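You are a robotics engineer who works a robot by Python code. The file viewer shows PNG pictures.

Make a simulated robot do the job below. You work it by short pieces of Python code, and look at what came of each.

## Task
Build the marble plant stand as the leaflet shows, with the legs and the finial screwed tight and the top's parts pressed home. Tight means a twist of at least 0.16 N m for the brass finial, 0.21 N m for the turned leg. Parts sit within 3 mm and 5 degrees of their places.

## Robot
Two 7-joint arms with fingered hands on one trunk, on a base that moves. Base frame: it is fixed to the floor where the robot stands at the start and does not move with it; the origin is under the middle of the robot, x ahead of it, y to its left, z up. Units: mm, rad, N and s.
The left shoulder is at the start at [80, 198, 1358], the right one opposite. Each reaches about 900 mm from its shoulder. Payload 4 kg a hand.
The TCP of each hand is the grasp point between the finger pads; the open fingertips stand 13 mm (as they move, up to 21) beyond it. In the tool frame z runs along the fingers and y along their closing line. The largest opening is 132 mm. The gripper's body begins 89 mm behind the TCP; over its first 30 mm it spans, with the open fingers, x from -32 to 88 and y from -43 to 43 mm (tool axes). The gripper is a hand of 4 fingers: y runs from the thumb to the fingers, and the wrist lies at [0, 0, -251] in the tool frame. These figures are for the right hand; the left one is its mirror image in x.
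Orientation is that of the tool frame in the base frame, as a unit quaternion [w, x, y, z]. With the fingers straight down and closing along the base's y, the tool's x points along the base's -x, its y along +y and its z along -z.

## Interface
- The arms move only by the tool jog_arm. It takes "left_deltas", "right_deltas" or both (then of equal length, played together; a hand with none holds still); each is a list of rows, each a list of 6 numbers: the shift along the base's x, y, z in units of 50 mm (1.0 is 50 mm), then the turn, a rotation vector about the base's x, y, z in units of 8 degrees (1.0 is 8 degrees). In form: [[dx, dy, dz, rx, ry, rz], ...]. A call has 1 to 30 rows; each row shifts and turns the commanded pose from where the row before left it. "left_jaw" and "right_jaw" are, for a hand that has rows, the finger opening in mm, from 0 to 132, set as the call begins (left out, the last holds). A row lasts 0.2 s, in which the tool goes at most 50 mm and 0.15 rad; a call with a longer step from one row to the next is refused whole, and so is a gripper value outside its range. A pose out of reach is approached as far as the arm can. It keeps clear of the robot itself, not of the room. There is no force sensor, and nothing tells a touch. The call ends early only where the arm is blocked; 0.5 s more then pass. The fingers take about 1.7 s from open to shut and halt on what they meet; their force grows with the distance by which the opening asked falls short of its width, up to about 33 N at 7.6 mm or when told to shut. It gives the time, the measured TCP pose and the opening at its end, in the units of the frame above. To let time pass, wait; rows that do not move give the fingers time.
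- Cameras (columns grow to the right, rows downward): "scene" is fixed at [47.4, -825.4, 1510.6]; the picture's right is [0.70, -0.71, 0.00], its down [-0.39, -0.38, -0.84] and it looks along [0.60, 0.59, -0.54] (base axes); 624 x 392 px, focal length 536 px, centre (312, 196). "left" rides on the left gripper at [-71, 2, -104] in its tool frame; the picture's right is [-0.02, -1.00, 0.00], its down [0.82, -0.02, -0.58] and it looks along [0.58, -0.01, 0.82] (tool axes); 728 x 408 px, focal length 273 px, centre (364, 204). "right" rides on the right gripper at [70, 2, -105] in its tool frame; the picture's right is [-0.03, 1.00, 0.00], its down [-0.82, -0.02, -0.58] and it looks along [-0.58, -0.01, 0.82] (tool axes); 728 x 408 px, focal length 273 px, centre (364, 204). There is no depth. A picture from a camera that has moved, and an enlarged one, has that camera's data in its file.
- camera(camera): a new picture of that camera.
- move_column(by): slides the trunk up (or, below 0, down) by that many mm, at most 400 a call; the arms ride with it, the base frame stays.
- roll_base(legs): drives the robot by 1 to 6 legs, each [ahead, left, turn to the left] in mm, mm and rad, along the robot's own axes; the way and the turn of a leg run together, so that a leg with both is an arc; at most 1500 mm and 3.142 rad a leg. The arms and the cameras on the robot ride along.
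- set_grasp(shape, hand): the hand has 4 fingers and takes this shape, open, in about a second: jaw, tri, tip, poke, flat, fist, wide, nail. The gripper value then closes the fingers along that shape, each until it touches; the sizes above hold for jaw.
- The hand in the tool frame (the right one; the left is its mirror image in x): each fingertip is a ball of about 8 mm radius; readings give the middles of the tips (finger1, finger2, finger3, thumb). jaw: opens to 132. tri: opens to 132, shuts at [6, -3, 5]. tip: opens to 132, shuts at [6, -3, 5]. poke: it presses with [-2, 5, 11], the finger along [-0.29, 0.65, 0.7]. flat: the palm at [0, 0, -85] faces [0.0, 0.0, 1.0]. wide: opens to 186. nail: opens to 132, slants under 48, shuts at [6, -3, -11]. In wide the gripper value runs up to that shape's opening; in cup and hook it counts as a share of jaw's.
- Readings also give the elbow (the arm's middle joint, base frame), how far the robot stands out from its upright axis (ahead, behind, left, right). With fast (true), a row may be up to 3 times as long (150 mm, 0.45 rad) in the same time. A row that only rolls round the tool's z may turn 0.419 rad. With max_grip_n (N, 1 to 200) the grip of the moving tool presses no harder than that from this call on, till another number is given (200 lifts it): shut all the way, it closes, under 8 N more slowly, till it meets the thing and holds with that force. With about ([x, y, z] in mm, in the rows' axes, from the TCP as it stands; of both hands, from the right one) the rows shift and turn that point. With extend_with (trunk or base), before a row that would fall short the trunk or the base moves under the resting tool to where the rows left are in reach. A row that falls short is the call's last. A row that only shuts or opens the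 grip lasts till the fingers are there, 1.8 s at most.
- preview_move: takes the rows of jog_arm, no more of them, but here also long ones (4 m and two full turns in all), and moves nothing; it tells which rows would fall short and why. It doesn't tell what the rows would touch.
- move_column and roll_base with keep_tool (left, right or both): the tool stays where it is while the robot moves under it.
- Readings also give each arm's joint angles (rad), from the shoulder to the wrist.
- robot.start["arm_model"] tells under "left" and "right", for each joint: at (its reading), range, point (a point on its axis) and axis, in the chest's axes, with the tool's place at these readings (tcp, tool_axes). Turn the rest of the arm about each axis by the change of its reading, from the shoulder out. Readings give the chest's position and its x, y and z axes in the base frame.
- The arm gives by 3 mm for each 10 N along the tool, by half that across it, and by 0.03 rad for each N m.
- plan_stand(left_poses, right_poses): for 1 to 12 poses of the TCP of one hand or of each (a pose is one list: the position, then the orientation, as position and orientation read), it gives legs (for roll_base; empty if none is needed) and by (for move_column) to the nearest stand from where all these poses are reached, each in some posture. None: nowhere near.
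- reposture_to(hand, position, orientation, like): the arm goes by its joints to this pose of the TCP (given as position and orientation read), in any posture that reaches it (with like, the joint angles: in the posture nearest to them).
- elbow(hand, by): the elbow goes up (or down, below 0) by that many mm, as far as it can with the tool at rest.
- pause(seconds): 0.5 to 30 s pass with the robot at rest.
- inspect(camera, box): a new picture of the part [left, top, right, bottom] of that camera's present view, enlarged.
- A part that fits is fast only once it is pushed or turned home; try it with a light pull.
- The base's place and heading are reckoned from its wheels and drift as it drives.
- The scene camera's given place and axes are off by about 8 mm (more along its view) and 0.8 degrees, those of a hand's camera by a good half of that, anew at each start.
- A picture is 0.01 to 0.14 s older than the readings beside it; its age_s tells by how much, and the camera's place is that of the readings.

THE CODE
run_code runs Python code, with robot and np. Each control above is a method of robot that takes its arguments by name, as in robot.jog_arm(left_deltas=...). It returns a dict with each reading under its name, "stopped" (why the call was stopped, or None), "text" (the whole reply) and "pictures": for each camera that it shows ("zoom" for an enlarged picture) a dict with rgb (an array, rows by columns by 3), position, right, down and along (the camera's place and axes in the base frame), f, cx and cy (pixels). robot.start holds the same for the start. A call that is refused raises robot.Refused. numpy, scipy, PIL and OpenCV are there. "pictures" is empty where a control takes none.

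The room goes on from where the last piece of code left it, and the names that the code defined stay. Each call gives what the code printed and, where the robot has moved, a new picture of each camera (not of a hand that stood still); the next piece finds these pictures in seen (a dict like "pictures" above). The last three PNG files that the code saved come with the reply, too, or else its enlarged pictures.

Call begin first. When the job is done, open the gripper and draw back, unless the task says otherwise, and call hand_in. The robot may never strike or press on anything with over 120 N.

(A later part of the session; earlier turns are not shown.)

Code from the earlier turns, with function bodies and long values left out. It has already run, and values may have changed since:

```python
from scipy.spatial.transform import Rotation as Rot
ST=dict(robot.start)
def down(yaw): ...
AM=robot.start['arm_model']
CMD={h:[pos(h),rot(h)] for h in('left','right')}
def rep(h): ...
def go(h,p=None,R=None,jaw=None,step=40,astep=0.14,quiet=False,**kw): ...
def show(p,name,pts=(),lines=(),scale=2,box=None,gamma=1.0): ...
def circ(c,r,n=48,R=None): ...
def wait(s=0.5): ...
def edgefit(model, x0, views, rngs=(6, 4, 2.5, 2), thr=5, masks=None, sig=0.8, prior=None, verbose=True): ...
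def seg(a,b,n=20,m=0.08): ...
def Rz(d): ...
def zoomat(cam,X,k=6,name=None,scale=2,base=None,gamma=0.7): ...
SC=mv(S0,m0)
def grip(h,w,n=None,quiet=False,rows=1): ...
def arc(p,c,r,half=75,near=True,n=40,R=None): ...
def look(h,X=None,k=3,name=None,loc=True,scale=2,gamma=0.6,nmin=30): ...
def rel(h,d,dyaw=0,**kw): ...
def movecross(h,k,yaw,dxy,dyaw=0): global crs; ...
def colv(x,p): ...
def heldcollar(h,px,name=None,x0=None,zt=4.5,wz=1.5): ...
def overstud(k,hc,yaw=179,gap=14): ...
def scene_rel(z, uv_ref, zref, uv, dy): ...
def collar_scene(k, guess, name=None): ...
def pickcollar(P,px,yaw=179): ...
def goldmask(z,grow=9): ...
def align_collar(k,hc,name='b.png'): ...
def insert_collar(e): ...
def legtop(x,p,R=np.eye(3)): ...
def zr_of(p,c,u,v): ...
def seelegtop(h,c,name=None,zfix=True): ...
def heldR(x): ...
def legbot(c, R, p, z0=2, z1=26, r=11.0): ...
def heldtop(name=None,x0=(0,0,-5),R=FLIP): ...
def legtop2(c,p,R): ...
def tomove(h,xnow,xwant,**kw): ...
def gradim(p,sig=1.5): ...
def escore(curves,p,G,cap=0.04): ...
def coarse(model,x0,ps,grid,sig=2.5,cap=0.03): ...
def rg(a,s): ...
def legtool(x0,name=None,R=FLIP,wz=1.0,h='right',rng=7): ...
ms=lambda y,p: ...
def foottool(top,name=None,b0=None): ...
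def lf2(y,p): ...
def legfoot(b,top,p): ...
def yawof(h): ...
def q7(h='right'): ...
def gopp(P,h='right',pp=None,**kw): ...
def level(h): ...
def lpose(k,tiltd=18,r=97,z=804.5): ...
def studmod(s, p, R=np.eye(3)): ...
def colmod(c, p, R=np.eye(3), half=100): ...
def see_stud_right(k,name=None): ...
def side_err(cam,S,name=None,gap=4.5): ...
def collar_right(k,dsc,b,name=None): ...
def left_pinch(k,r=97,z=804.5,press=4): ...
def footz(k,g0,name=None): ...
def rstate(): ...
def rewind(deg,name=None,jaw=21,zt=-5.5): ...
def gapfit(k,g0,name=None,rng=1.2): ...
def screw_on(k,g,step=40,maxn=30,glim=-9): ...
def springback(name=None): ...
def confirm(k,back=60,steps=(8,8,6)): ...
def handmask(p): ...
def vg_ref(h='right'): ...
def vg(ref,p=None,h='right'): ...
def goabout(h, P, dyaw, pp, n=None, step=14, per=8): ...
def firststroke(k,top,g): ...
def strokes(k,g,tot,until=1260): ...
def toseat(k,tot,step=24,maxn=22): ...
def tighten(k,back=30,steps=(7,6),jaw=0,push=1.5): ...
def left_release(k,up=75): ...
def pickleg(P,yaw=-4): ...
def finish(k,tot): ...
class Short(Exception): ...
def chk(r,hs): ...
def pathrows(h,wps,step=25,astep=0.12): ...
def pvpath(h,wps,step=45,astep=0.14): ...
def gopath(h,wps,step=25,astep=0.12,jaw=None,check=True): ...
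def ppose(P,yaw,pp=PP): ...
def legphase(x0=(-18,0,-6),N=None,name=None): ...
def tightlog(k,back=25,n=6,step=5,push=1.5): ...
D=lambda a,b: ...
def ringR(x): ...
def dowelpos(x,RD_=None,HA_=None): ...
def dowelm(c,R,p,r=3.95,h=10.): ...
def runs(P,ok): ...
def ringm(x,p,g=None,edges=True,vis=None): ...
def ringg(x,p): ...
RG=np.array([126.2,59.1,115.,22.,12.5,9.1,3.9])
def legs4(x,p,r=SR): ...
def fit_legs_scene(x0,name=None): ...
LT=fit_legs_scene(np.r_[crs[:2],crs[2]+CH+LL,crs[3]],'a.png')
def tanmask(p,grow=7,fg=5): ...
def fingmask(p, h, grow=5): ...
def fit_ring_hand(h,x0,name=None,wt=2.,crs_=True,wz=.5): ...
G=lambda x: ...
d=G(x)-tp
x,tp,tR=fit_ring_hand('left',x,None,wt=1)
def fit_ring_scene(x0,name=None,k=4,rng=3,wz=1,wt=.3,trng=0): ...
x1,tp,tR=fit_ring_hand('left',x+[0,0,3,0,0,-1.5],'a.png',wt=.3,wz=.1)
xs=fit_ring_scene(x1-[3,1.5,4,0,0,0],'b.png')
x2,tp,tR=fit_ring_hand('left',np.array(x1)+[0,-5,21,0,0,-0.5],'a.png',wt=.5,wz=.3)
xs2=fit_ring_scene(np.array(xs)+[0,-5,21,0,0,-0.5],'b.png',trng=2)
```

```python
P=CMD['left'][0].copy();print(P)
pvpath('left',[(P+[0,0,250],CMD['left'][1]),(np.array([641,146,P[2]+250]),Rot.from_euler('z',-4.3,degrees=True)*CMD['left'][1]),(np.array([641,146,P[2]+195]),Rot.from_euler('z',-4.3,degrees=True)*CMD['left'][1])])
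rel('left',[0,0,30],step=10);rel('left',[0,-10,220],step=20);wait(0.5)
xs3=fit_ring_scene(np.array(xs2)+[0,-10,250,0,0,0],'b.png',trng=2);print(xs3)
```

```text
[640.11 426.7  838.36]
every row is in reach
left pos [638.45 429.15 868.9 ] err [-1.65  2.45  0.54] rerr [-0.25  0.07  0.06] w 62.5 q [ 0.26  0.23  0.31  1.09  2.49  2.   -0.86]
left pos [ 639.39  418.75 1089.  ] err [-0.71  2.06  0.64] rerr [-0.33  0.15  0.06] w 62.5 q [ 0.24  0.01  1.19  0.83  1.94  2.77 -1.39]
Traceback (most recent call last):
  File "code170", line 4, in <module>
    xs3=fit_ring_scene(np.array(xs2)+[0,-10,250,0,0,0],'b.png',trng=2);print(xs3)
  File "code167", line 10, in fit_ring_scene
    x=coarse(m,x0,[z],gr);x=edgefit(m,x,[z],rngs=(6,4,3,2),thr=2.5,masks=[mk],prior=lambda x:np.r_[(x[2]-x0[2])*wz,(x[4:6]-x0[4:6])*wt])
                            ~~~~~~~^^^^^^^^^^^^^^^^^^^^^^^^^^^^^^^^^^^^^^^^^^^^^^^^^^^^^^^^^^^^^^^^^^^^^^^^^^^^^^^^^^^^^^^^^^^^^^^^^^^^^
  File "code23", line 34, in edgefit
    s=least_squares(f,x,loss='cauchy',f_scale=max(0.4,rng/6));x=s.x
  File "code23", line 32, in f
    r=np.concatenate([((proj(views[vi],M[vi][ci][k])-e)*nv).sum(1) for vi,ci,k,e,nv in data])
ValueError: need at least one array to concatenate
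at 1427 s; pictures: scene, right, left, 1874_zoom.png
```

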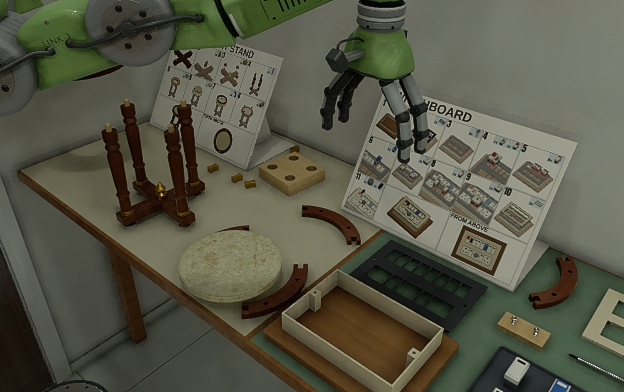

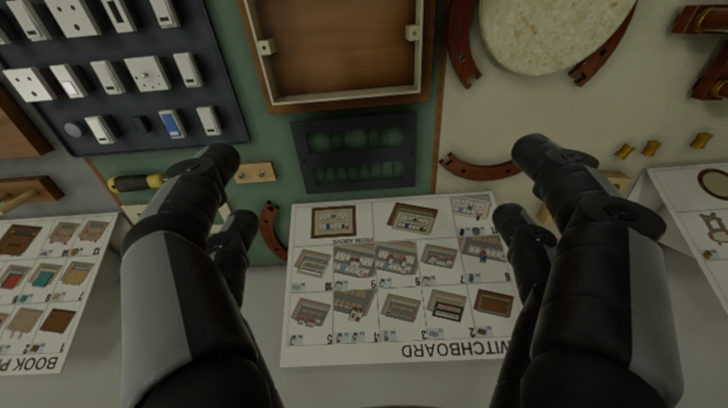

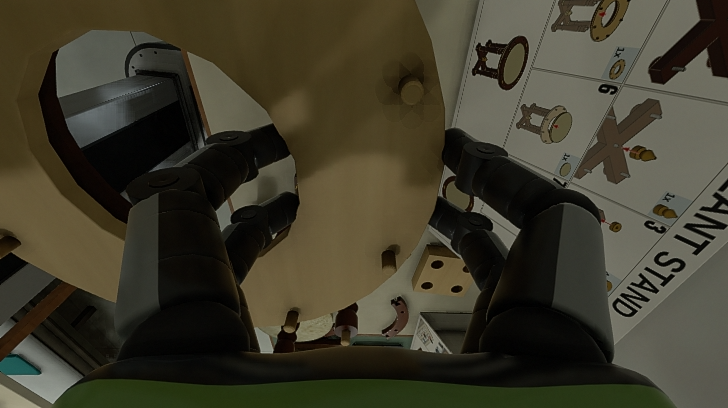

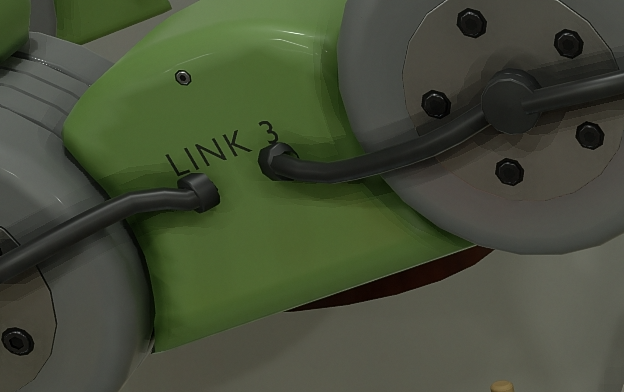

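```python
def viewR(az,th): return Rot.from_euler('z',az,degrees=True)*Rot.from_euler('y',-th,degrees=True)*down(0)
w=[(np.array([560,-220,1050.]),viewR(35,40)),(np.array([490,-10,950.]),viewR(65,65))]
gopath('right',w,step=35,astep=0.13);wait(0.5)
print(ST['right_elbow'])
```

```text
right hand would fall short: row 7, 8, 9, 10, 11, 12, 13 (row 7: joint 5 at its end (1 is at the shoulder); short by 8.0 mm and 0.035 rad; another posture of the arm reaches the last pose; with extend_with the robot looks for a place from which the rows are in reach)
Traceback (most recent call last):
  File "code172", line 3, in <module>
    gopath('right',w,step=35,astep=0.13);wait(0.5)
    ~~~~~~^^^^^^^^^^^^^^^^^^^^^^^^^^^^^^
  File "code146", line 12, in gopath
    if check and not pvpath(h,wps): raise Short()
                                    ^^^^^^^^^^^^^
Short
at 1427 s; pictures: scene
```

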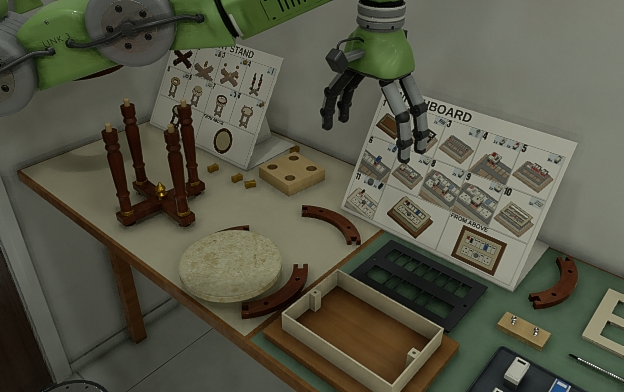

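```python
print(AM['right']['range']);print(ST['right_joint angles'])
for w in ([(np.array([520,-230,1000.]),viewR(0,10)),(np.array([490,-10,950.]),viewR(65,65))],
          [(np.array([520,-230,1000.]),viewR(30,10)),(np.array([490,-10,950.]),viewR(65,55))],
          [(np.array([520,-230,1000.]),viewR(60,10)),(np.array([520,-20,950.]),viewR(80,60))],
          [(np.array([520,-230,1000.]),viewR(20,10)),(np.array([440,20,950.]),viewR(45,55))],
          [(np.array([560,-230,1000.]),viewR(60,10)),(np.array([560,-30,950.]),viewR(90,60))]):
    pvpath('right',w)
```

```text
[[-1.8675, 1.8675], [-1.15192, 2.16421], [-0.45379, 1.65806], [0.03491, 2.56563], [-2.86234, 2.86234], [-2.86234, 2.86234], [-3.00197, 3.00197]]
[0.658, 0.363, 1.293, 0.304, 2.107, 2.562, -0.127]
right hand would fall short: row 11, 12, 13, 14, 15, 16, 17 (row 11: joint 5 at its end (1 is at the shoulder); short by 18.0 mm and 0.122 rad; another posture of the arm reaches the last pose; with extend_with the robot looks for a place from which the rows are in reach)
right hand would fall short: row 11, 12, 13, 14 (row 11: joint 5 at its end (1 is at the shoulder); short by 25.0 mm and 0.105 rad; another posture of the arm reaches the last pose; with extend_with the robot looks for a place from which the rows are in reach)
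right hand would fall short: row 13, 14, 15 (row 13: joint 5 at its end (1 is at the shoulder); short by 9.0 mm and 0.035 rad; another posture of the arm reaches the last pose; with extend_with the robot looks for a place from which the rows are in reach)
right hand would fall short: row 10, 11, 12, 13 (row 10: joint 5 at its end (1 is at the shoulder); short by 35.0 mm and 0.122 rad; no clear posture reaches the last pose from here; it does with the base 100.0 mm ahead and 0.0 to the left; it does with the tool turned by [-0.105, -0.105, -0.209] rad about the base axes; with extend_with the robot looks for a place from which the rows are in reach)
right hand would fall short: row 14, 15, 16 (row 14: joint 5 at its end (1 is at the shoulder); short by 4.0 mm and 0.017 rad; another posture of the arm reaches the last pose; with extend_with the robot looks for a place from which the rows are in reach)
at 1427 s; pictures: scene
```

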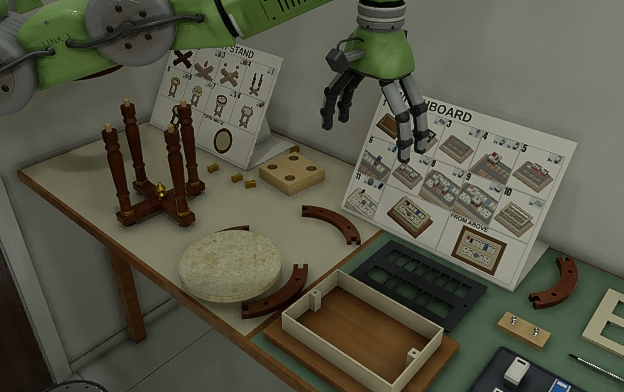

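```python
w=[(np.array([570,-230,1000.]),viewR(60,10)),(np.array([575,-35,945.]),viewR(95,50))]
gopath('right',w,step=35,astep=0.13,jaw=132);wait(0.5)
print(ST['right_elbow'])
```

```text
right hand would fall short: row 15 (row 15: joint 5 at its end (1 is at the shoulder); short by 22.0 mm and 0.105 rad; another posture of the arm reaches the last pose; with extend_with the robot looks for a place from which the rows are in reach)
Traceback (most recent call last):
  File "code174", line 2, in <module>
    gopath('right',w,step=35,astep=0.13,jaw=132);wait(0.5)
    ~~~~~~^^^^^^^^^^^^^^^^^^^^^^^^^^^^^^^^^^^^^^
  File "code146", line 12, in gopath
    if check and not pvpath(h,wps): raise Short()
                                    ^^^^^^^^^^^^^
Short
at 1427 s; pictures: scene
```

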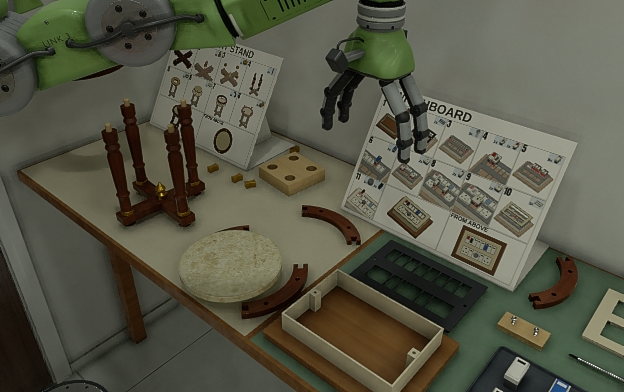

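```python
import io,contextlib
def pvq(h,w):
    f=io.StringIO()
    with contextlib.redirect_stdout(f): ok=pvpath(h,w)
    return ok,f.getvalue()
for P,az,th in [((600,-40,960),95,50),((620,-40,960),100,55),((640,-40,960),110,55),((600,-60,980),90,55),((600,-60,990),90,60),((620,-60,960),90,55),((650,-40,970),100,60),((680,-20,960),120,55)]:
    ok,t=pvq('right',[(np.array([600,-230,1020.]),viewR(60,10)),(np.array(P,float),viewR(az,th))]);print(P,az,th,ok,t[30:150])
```

```text
(600, -40, 960) 95 50 False ow 15 (row 15: joint 5 at its end (1 is at the shoulder); short by 19.0 mm and 0.087 rad; another posture of the arm rea
(620, -40, 960) 100 55 False ow 15, 16 (row 15: joint 5 at its end (1 is at the shoulder); short by 5.0 mm and 0.017 rad; another posture of the arm 
(640, -40, 960) 110 55 False ow 17 (row 17: joint 5 at its end (1 is at the shoulder); short by 9.0 mm and 0.052 rad; another posture of the arm reac
(600, -60, 980) 90 55 False ow 14, 15 (row 14: joint 5 at its end (1 is at the shoulder); short by 6.0 mm and 0.035 rad; another posture of the arm 
(600, -60, 990) 90 60 False ow 15, 16 (row 15: joint 5 at its end (1 is at the shoulder); short by 11.0 mm and 0.07 rad; another posture of the arm 
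(620, -60, 960) 90 55 False ow 14, 15 (row 14: joint 5 at its end (1 is at the shoulder); short by 22.0 mm and 0.105 rad; another posture of the arm
(650, -40, 970) 100 60 False ow 15, 16 (row 15: joint 5 at its end (1 is at the shoulder); short by 25.0 mm and 0.14 rad; another posture of the arm 
(680, -20, 960) 120 55 False ow 17, 18 (row 17: joint 5 at its end (1 is at the shoulder); short by 16.0 mm and 0.087 rad; the last pose is in reach
at 1427 s; pictures: scene
```

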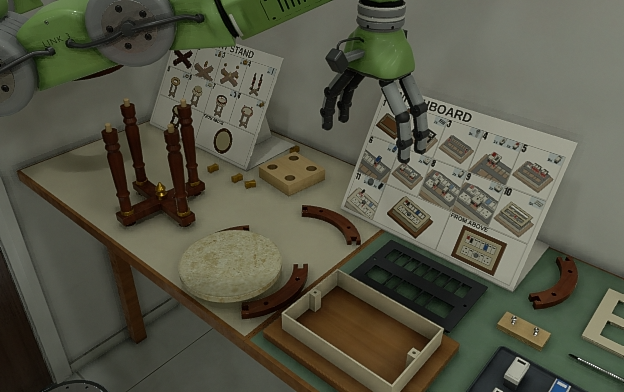

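```python
for P,az,th in [((590,-45,935),95,48),((590,-45,935),95,45),((590,-45,935),95,42),((590,-45,935),95,38)]:
    w=[(np.array([590,-230,1000.]),viewR(60,10)),(np.array(P,float),viewR(az,th))]
    ok,t=pvq('right',w);print(P,az,th,ok,t[30:150])
    if ok:
        gopath('right',w,step=35,astep=0.13,jaw=132);wait(.5);break
print(ST['right_elbow'])
```

```text
(590, -45, 935) 95 48 False ow 15 (row 15: joint 5 at its end (1 is at the shoulder); short by 24.0 mm and 0.105 rad; another posture of the arm rea
(590, -45, 935) 95 45 False ow 15 (row 15: joint 5 at its end (1 is at the shoulder); short by 15.0 mm and 0.07 rad; another posture of the arm reac
(590, -45, 935) 95 42 False ow 14 (row 14: joint 5 at its end (1 is at the shoulder); short by 6.0 mm and 0.017 rad; another posture of the arm reac
(590, -45, 935) 95 38 True 
every row is in reach
right pos [589.03 -44.04 937.6 ] err [-0.97  0.96  2.6 ] rerr [ 0.33  0.1  -0.04] w 132.2 q [ 0.27 -0.1   0.81  0.98  2.88  2.41 -1.13]
[307.1, -117.0, 1137.6]
at 1431 s; pictures: scene, right
```

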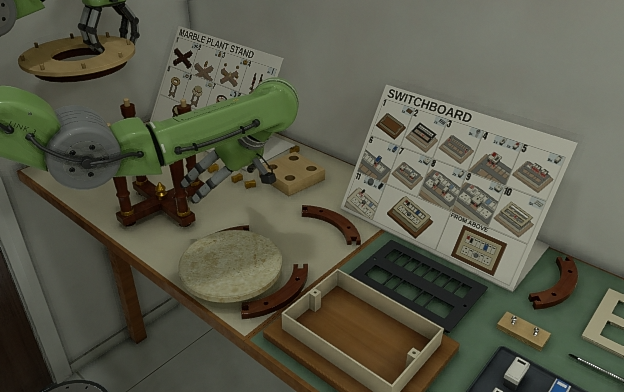

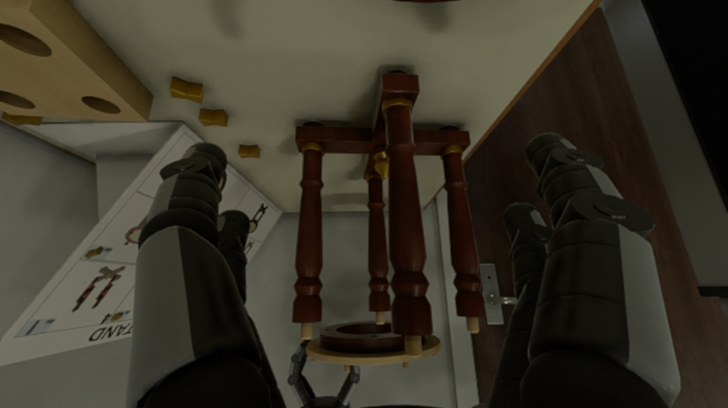

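```python
xs3=fit_ring_scene(np.array(xs2)+[0,-10,250,0,0,0],'b.png',trng=2);print(xs3)
z=look('right',xs3[:3]+[0,0,-30],4,None)
def showflip(p,name,lines=(),gamma=.5,scale=2):
    show(p,None,lines=lines,gamma=gamma,scale=scale).rotate(180).save(name)
showflip(z,'a.png')
```

```text
fit [ 544.36  414.25 1087.45    3.59   -0.63   -1.16] n 480 med 0.26
[ 544.36  414.25 1087.45    3.59   -0.63   -1.16]
at 1431 s; pictures: b.png, a.png
```

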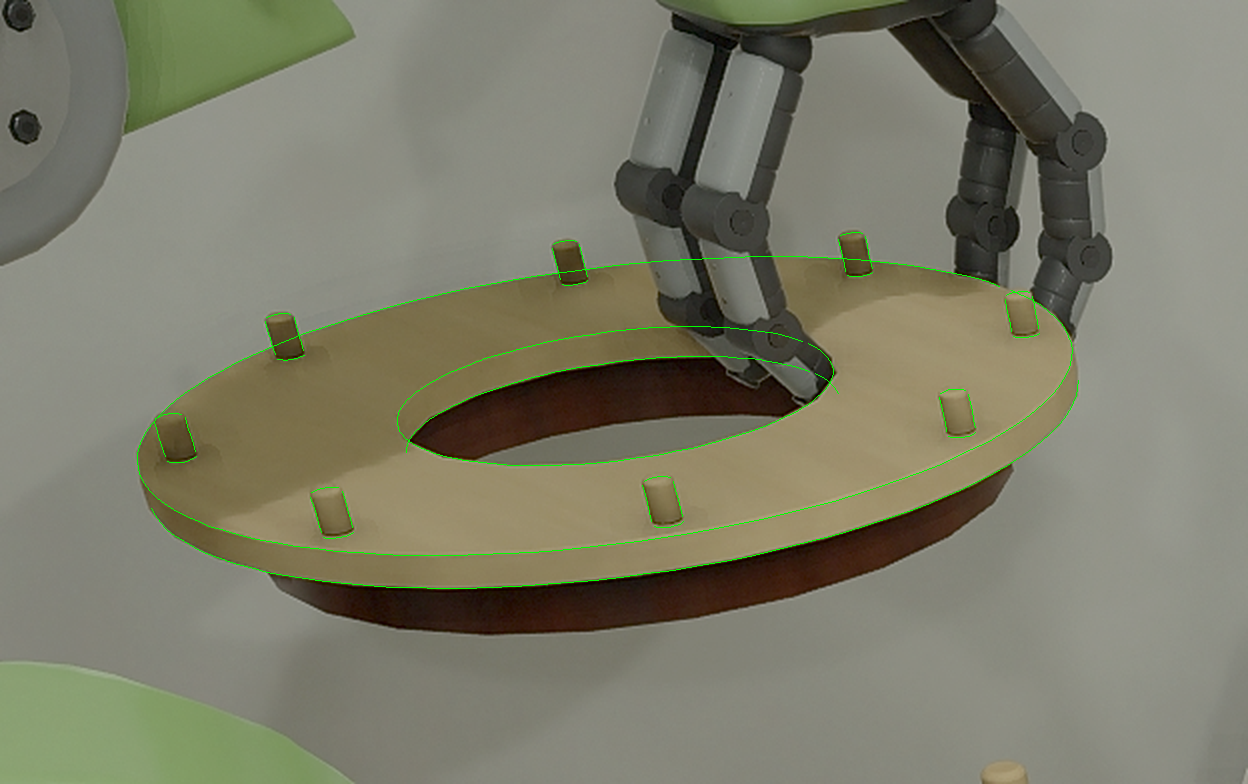

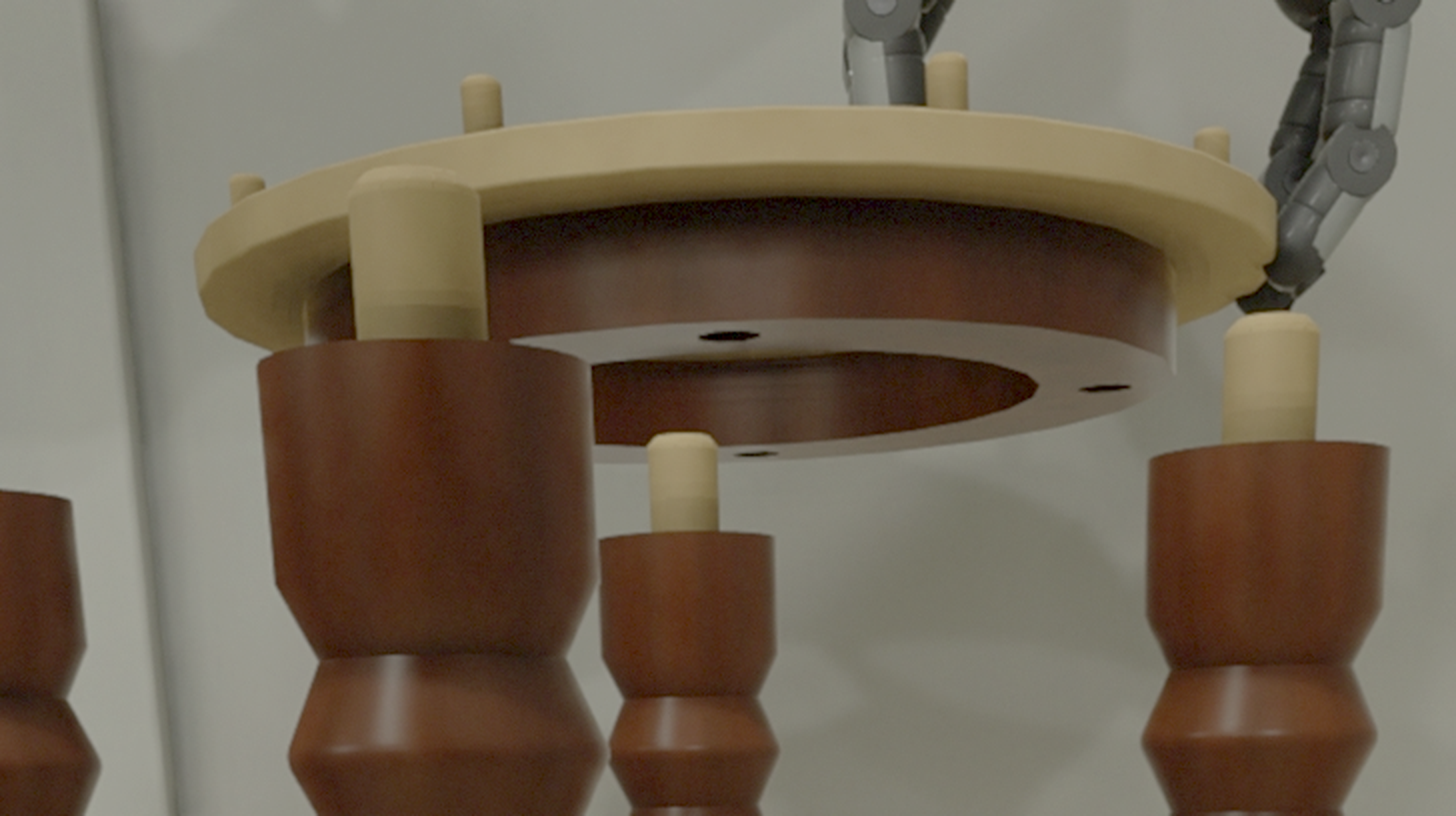

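```python
def posemove(h,xnow,xwant,step=18,**kw):
    Rn=Rot.from_matrix(ringR(xnow));Rw=Rot.from_matrix(ringR(xwant));dR=Rw*Rn.inv()
    P=np.array(xwant[:3])+dR.apply(CMD[h][0]-np.array(xnow[:3]))
    return go(h,P,dR*CMD[h][1],step=step,**kw)
xw=np.array([LT[0],LT[1],1082,LT[3],0,0])
xn=np.array(xs3);xn[4:]=[-.5,-1.0]
posemove('left',xn,xw);wait(.7)
xs4=fit_ring_scene(xw,'b.png',trng=1);print(xs4)
z=look('right',[551,146,1030],2.2,None);showflip(z,'a.png',lines=legs4(LT,z,88)+ringm(xs4,z))
```

```text
left pos [ 645.53  142.08 1082.1 ] err [-1.16  0.5   0.85] rerr [-0.41 -0.15  0.08] w 62.5 q [-0.35  0.11  1.27  0.58  2.07  2.61 -0.73]
fit [ 550.57  143.78 1083.23   -0.77   -0.28   -0.67] n 477 med 0.27
[ 550.57  143.78 1083.23   -0.77   -0.28   -0.67]
at 1435 s; pictures: scene, left, b.png, a.png
```

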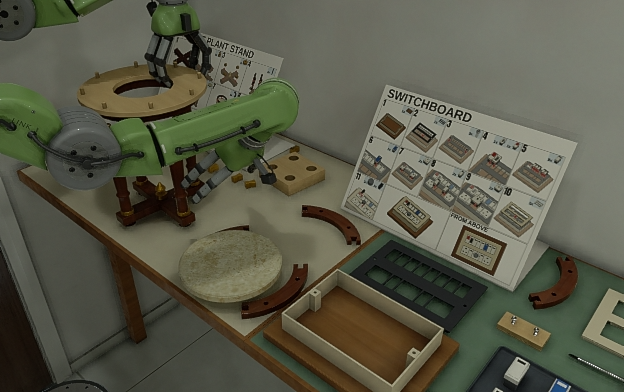

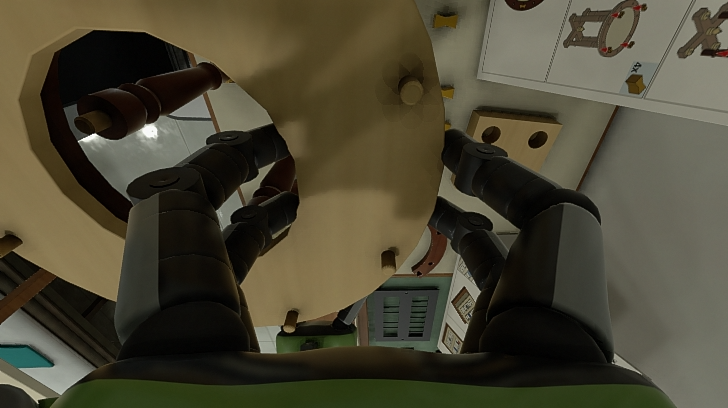

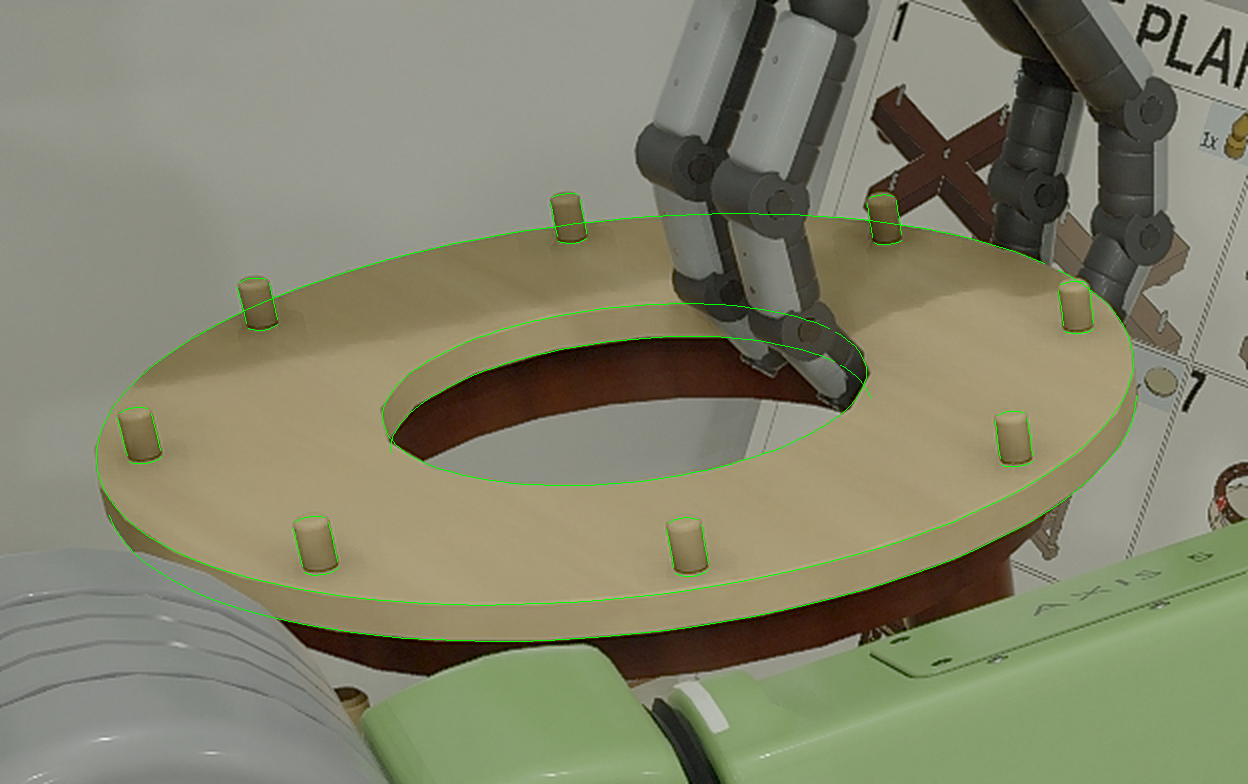

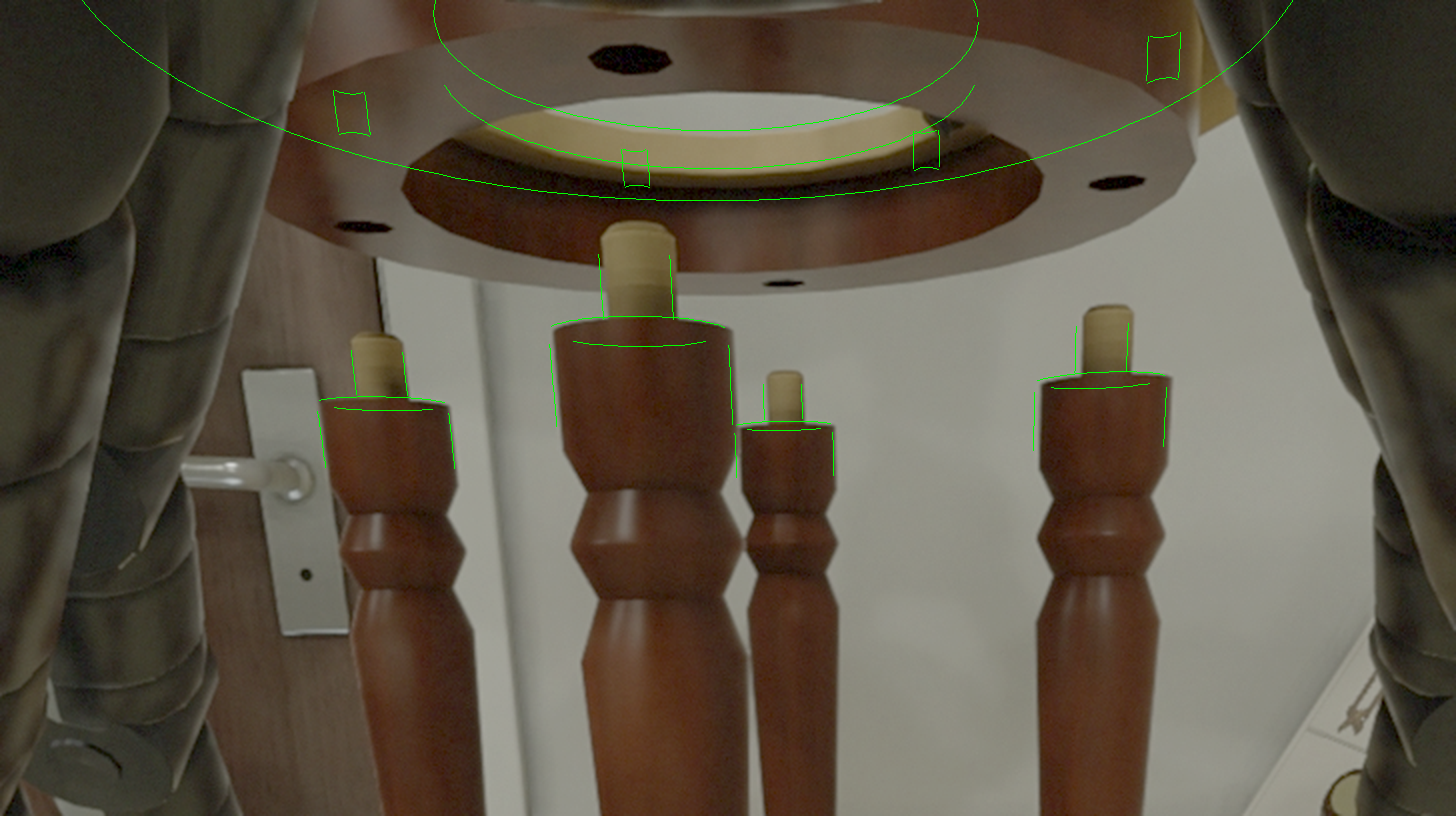

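```python
def legsR(x,p,r=88.):
    out=[];R=ringR(x);ax=R@[0,0,1]
    for k in range(4):
        c=np.array(x[:3])+R@Rz(90*k)@[r,0,0];n=np.cross(c-p['position'],ax);n/=np.linalg.norm(n)
        for s in(-1,1): out+=[seg(c+s*6.0*n+7*ax,c+s*6.0*n+14*ax,8,0),seg(c+s*15.3*n-2*ax,c+s*15.3*n-15*ax,8,0)]
        out.append(arc(p,c,15.3,60,n=12,R=R))
    return out
def holesR(x,p,r=88.,T=0):
    R=ringR(x);rh=x[6] if len(x)>6 else 6.8
    return [circ(np.array(x[:3])+R@Rz(90*k)@[r,0,-T],rh,20,R) for k in range(4)]
def see_holes(h0,l0=None,name='a.png'):
    z=look('right',[551,146,1025],2.2,None,loc=False)
    if l0 is None: l0=np.r_[LT[:4],0,0]
    l=coarse(legsR,l0,[z],{0:rg(4,1),2:rg(4,1),1:rg(4,2)},sig=1.2)
    l=edgefit(legsR,l,[z],rngs=(4,3,2,2),thr=2,prior=lambda x:x[4:6]*.5)
    h=coarse(holesR,h0,[z],{0:rg(4,1),2:rg(4,1),1:rg(4,2)},sig=1.2)
    h=edgefit(holesR,np.r_[h[:6],6.8],[z],rngs=(4,3,2,2),thr=2,prior=lambda x:(x[4:6]-l[4:6])*.2)
    showflip(z,name,lines=legsR(l,z)+holesR(h,z));print('ring-legs',h[:6]-l)
    return h,l
hh,ll=see_holes(np.array(xs4)-[0,0,30,0,0,0])
```

```text
fit [ 552.14  145.09 1010.01   -0.77   -0.1    -0.  ] n 176 med 0.26
fit [ 552.9   143.35 1050.28   -0.63    0.05   -0.67    6.28] n 86 med 0.24
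ring-legs [ 0.75 -1.74 40.27  0.15  0.15 -0.67]
at 1435 s; pictures: a.png
```

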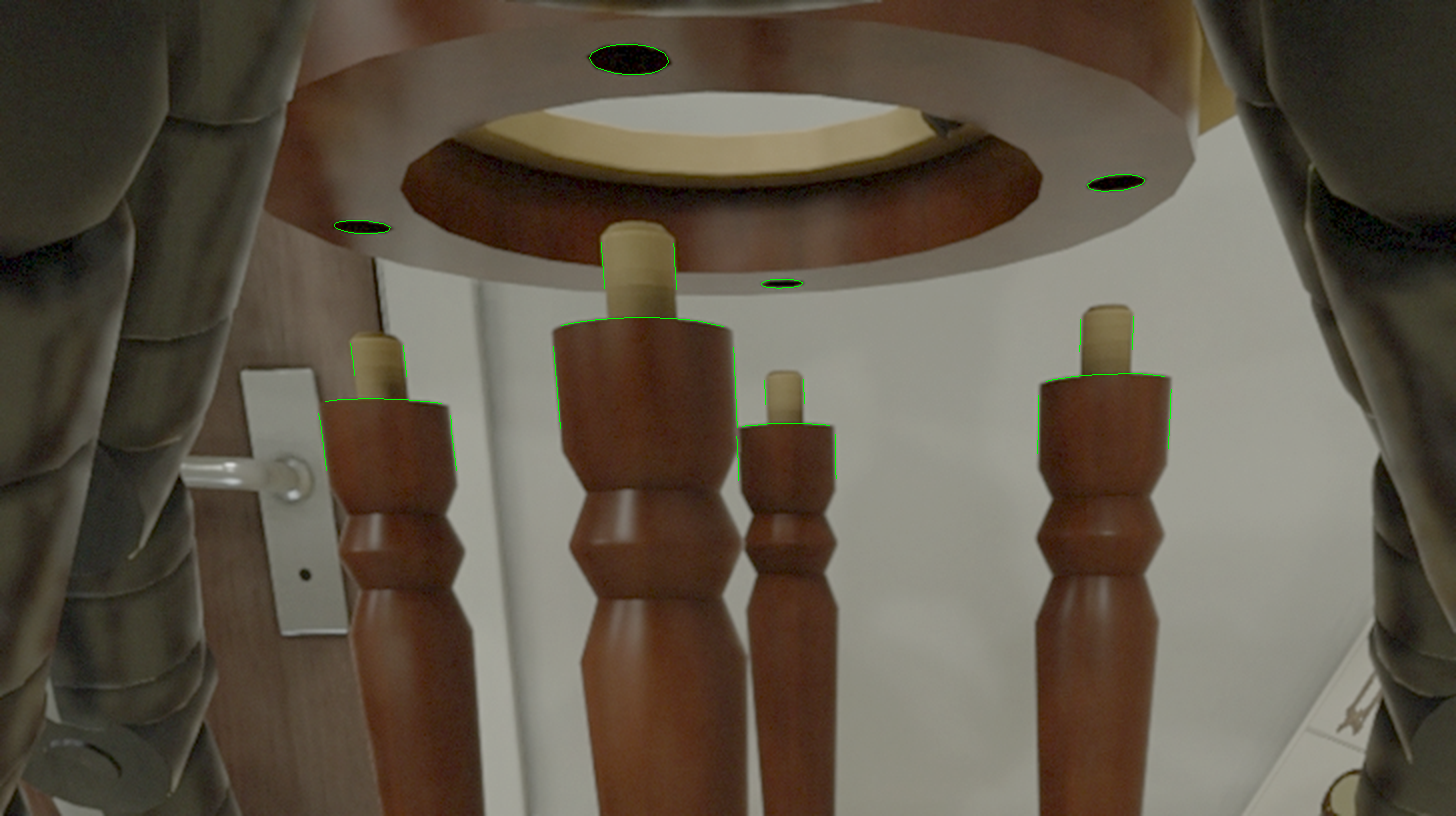

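```python
xw=ll.copy();xw[2]+=20.5
posemove('left',hh[:6],xw,step=8);wait(.7)
hh,ll=see_holes(xw,ll)
xs4=fit_ring_scene(np.r_[LT[:2],LT[2]+20.5+32,LT[3],0,0],None,trng=0);print(xs4[:4]-LT[:4],xs4[4:])
```

```text
left pos [ 644.12  144.37 1059.6 ] err [-2.17  1.21 -0.79] rerr [-0.17  0.23  0.23] w 62.5 q [-0.35  0.11  1.2   0.62  2.11  2.57 -0.7 ]
fit [ 552.15  145.29 1010.07   -0.79   -0.17    0.  ] n 176 med 0.26
fit [ 552.11  145.65 1030.55   -0.68    0.06    0.29    6.32] n 86 med 0.22
ring-legs [-0.04  0.36 20.47  0.1   0.23  0.29]
fit [ 550.5   145.68 1063.3    -0.75   -0.21    0.3 ] n 435 med 0.27
[-0.54 -0.81 52.63  0.06] [-0.21  0.3 ]
at 1437 s; pictures: scene, left, a.png
```

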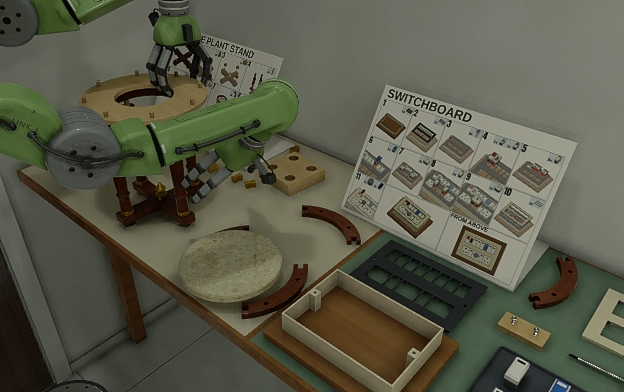

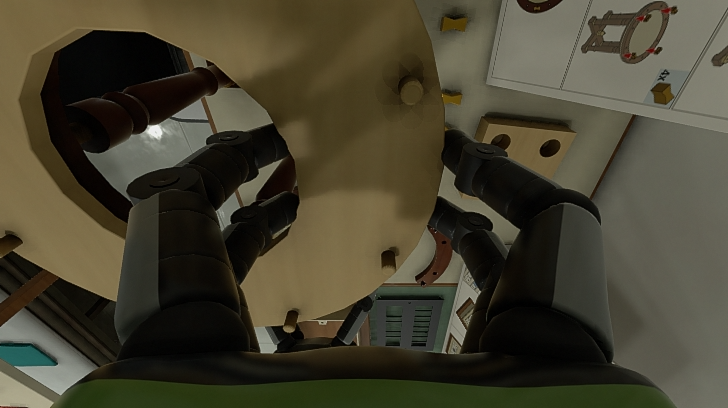

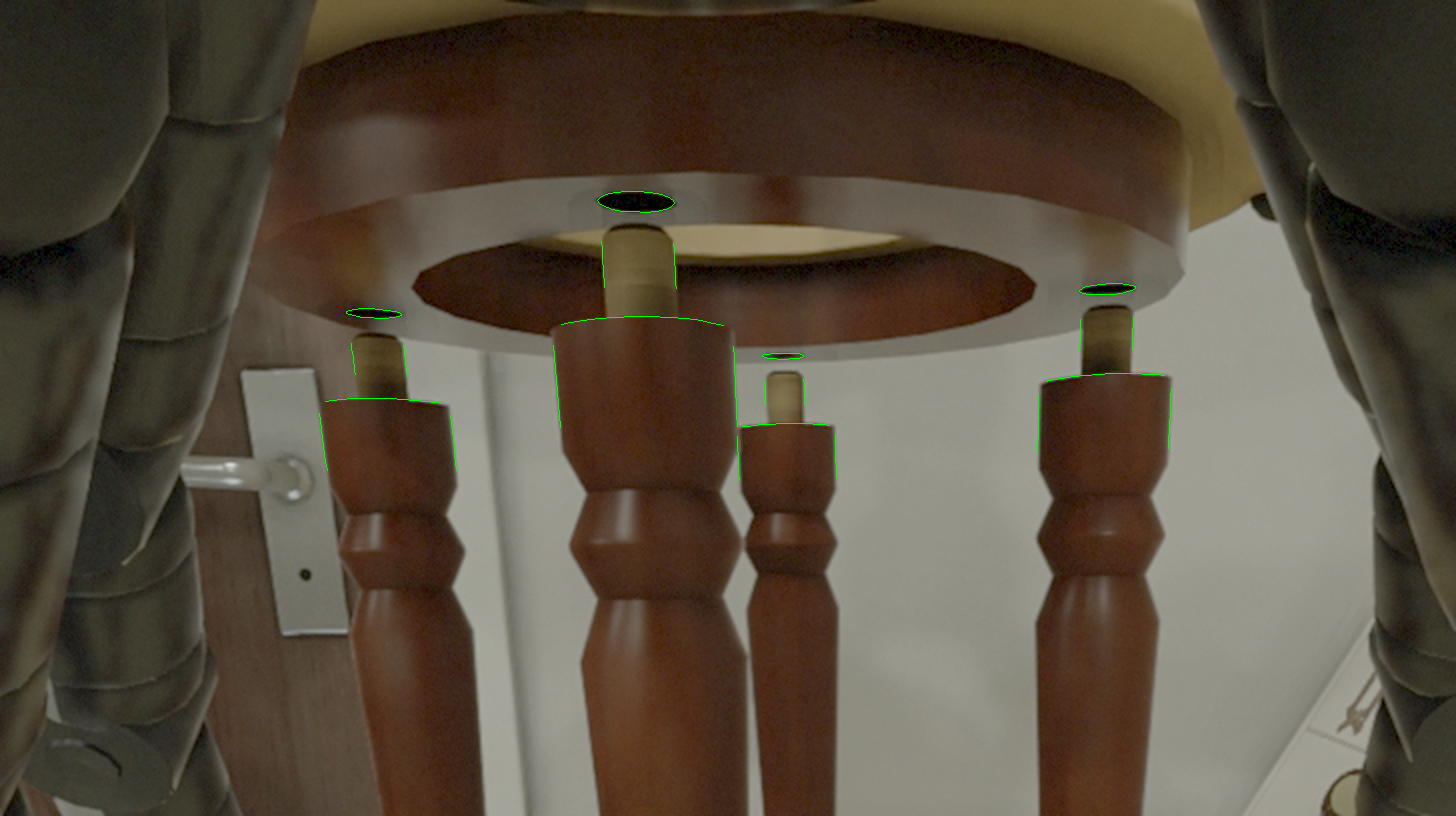

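```python
rel('left',[0,0,-9],step=1.5);wait(.7)
z=look('right',[551,146,1025],2.2,None,loc=False);showflip(z,'a.png',lines=legsR(ll,z))
xs4=fit_ring_scene(np.r_[LT[:2],LT[2]+12+32,LT[3],0,0],None,trng=1.5);print(xs4[:4]-LT[:4],xs4[4:])
```

```text
left pos [ 644.03  143.97 1051.8 ] err [-2.27  0.81  0.41] rerr [-0.17  0.23  0.23] w 62.6 q [-0.35  0.11  1.18  0.64  2.13  2.54 -0.69]
fit [ 549.97  145.63 1054.92   -0.77   -0.29    0.3 ] n 395 med 0.26
[-1.07 -0.86 44.25  0.04] [-0.29  0.3 ]
at 1440 s; pictures: scene, left, a.png
```

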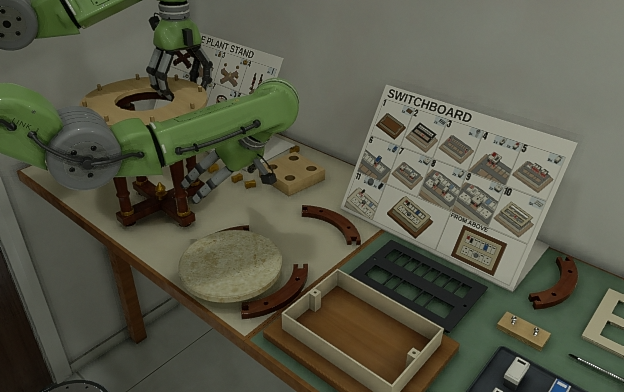

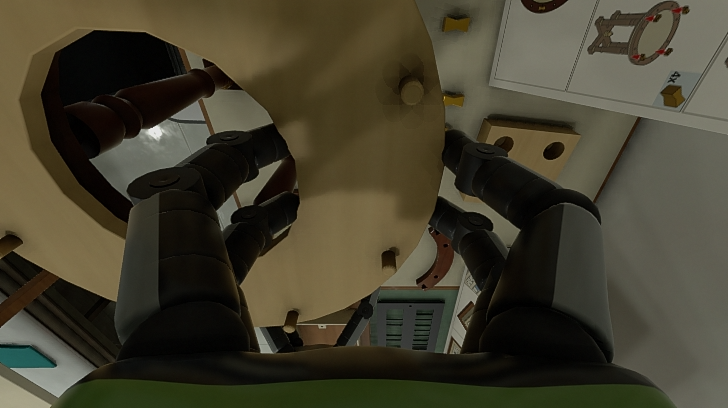

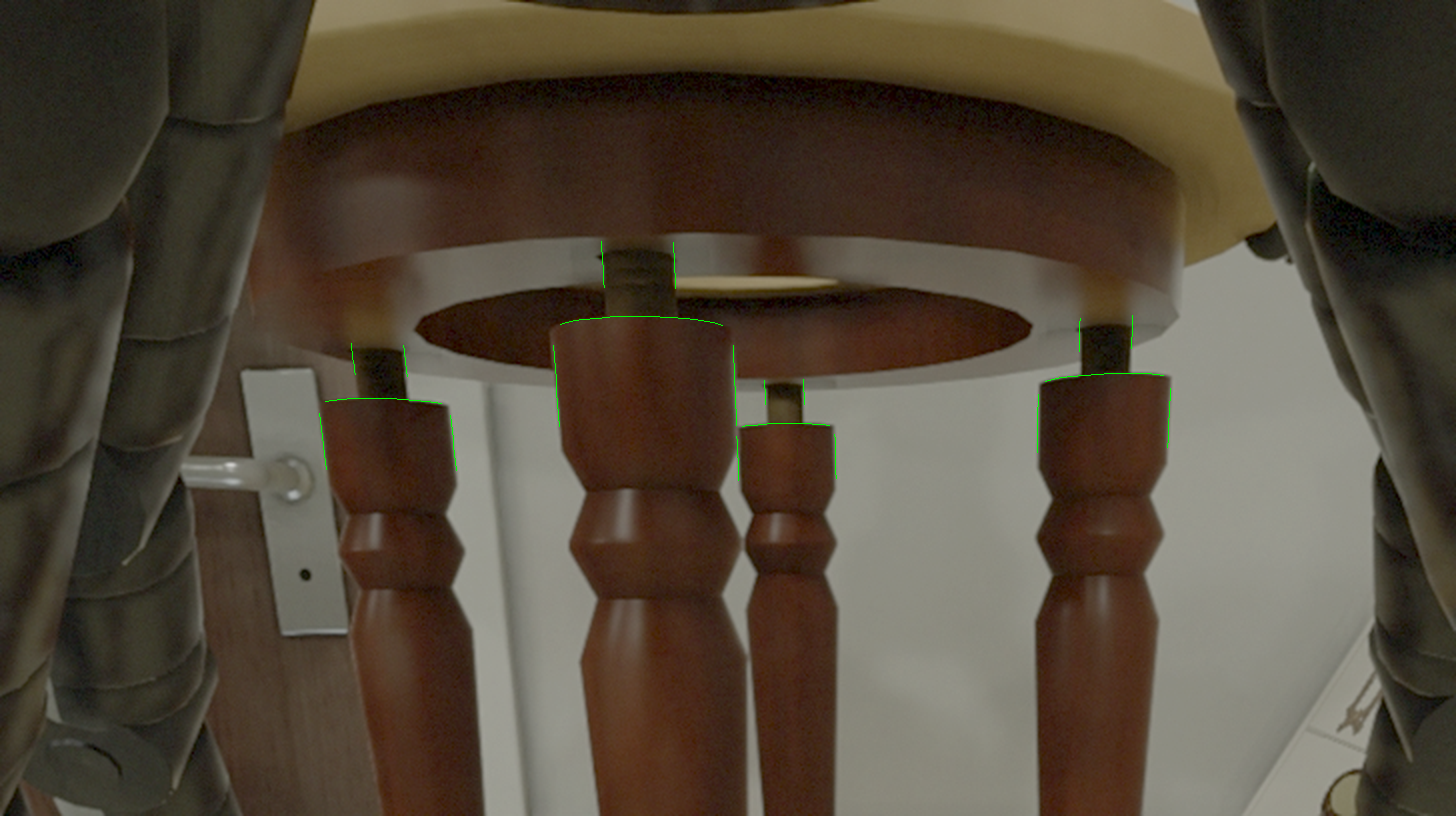

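```python
rel('left',[0.3,0,-5],step=1.5);wait(.7)
z=look('right',[551,146,1025],2.2,None,loc=False);showflip(z,'a.png',lines=legsR(ll,z))
xs4=fit_ring_scene(np.r_[LT[:2],LT[2]+8+32,LT[3],0,0],None,trng=1.5,wz=.3);print(xs4[:4]-LT[:4],xs4[4:])
```

```text
left pos [ 644.62  145.17 1047.7 ] err [-1.97  2.01  1.31] rerr [-0.17  0.23  0.23] w 62.6 q [-0.35  0.11  1.16  0.65  2.14  2.53 -0.67]
fit [ 550.74  145.47 1050.8    -0.79   -0.41    0.29] n 376 med 0.28
[-0.3  -1.02 40.13  0.02] [-0.41  0.29]
at 1442 s; pictures: scene, left, a.png
```

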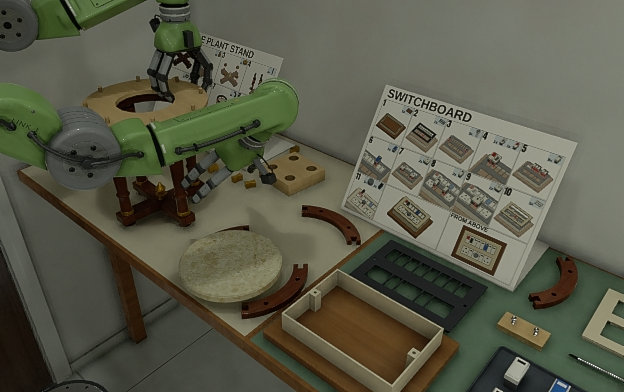

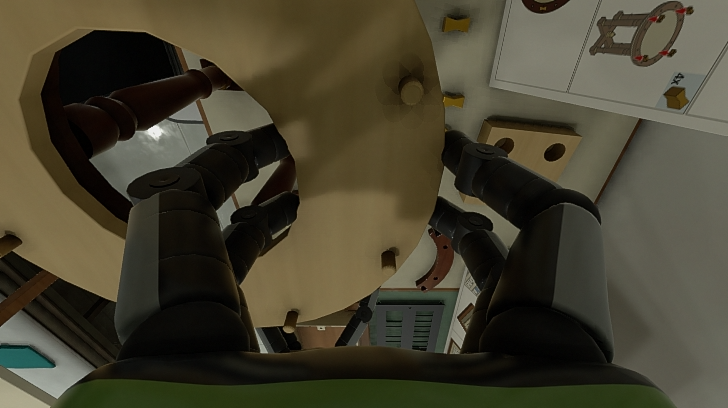

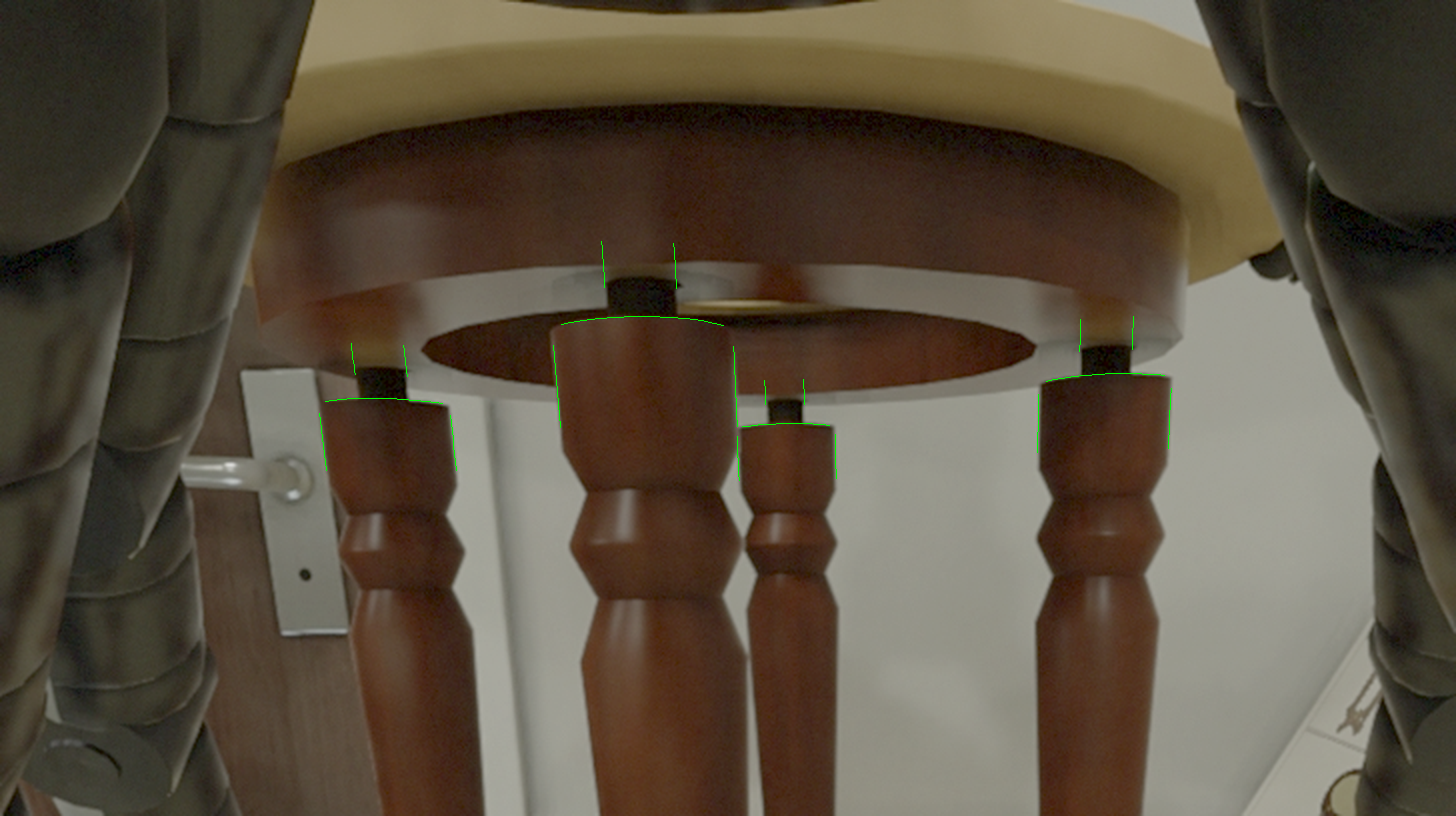

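```python
rel('left',[0,0,-4],step=1.5);wait(.7)
z=look('right',[551,146,1025],2.2,None,loc=False);showflip(z,'a.png',lines=legsR(ll,z))
xs4=fit_ring_scene(np.r_[LT[:2],LT[2]+4+32,LT[3],0,0],None,trng=1.5,wz=.3);print(xs4[:4]-LT[:4],xs4[4:])
```

```text
left pos [ 644.62  145.37 1044.4 ] err [-1.97  2.21  2.01] rerr [-0.17  0.23  0.23] w 62.6 q [-0.34  0.11  1.14  0.66  2.15  2.52 -0.67]
fit [ 550.31  145.65 1047.06   -0.81   -0.66    0.34] n 356 med 0.27
[-0.73 -0.84 36.39  0.  ] [-0.66  0.34]
at 1444 s; pictures: scene, left, a.png
```

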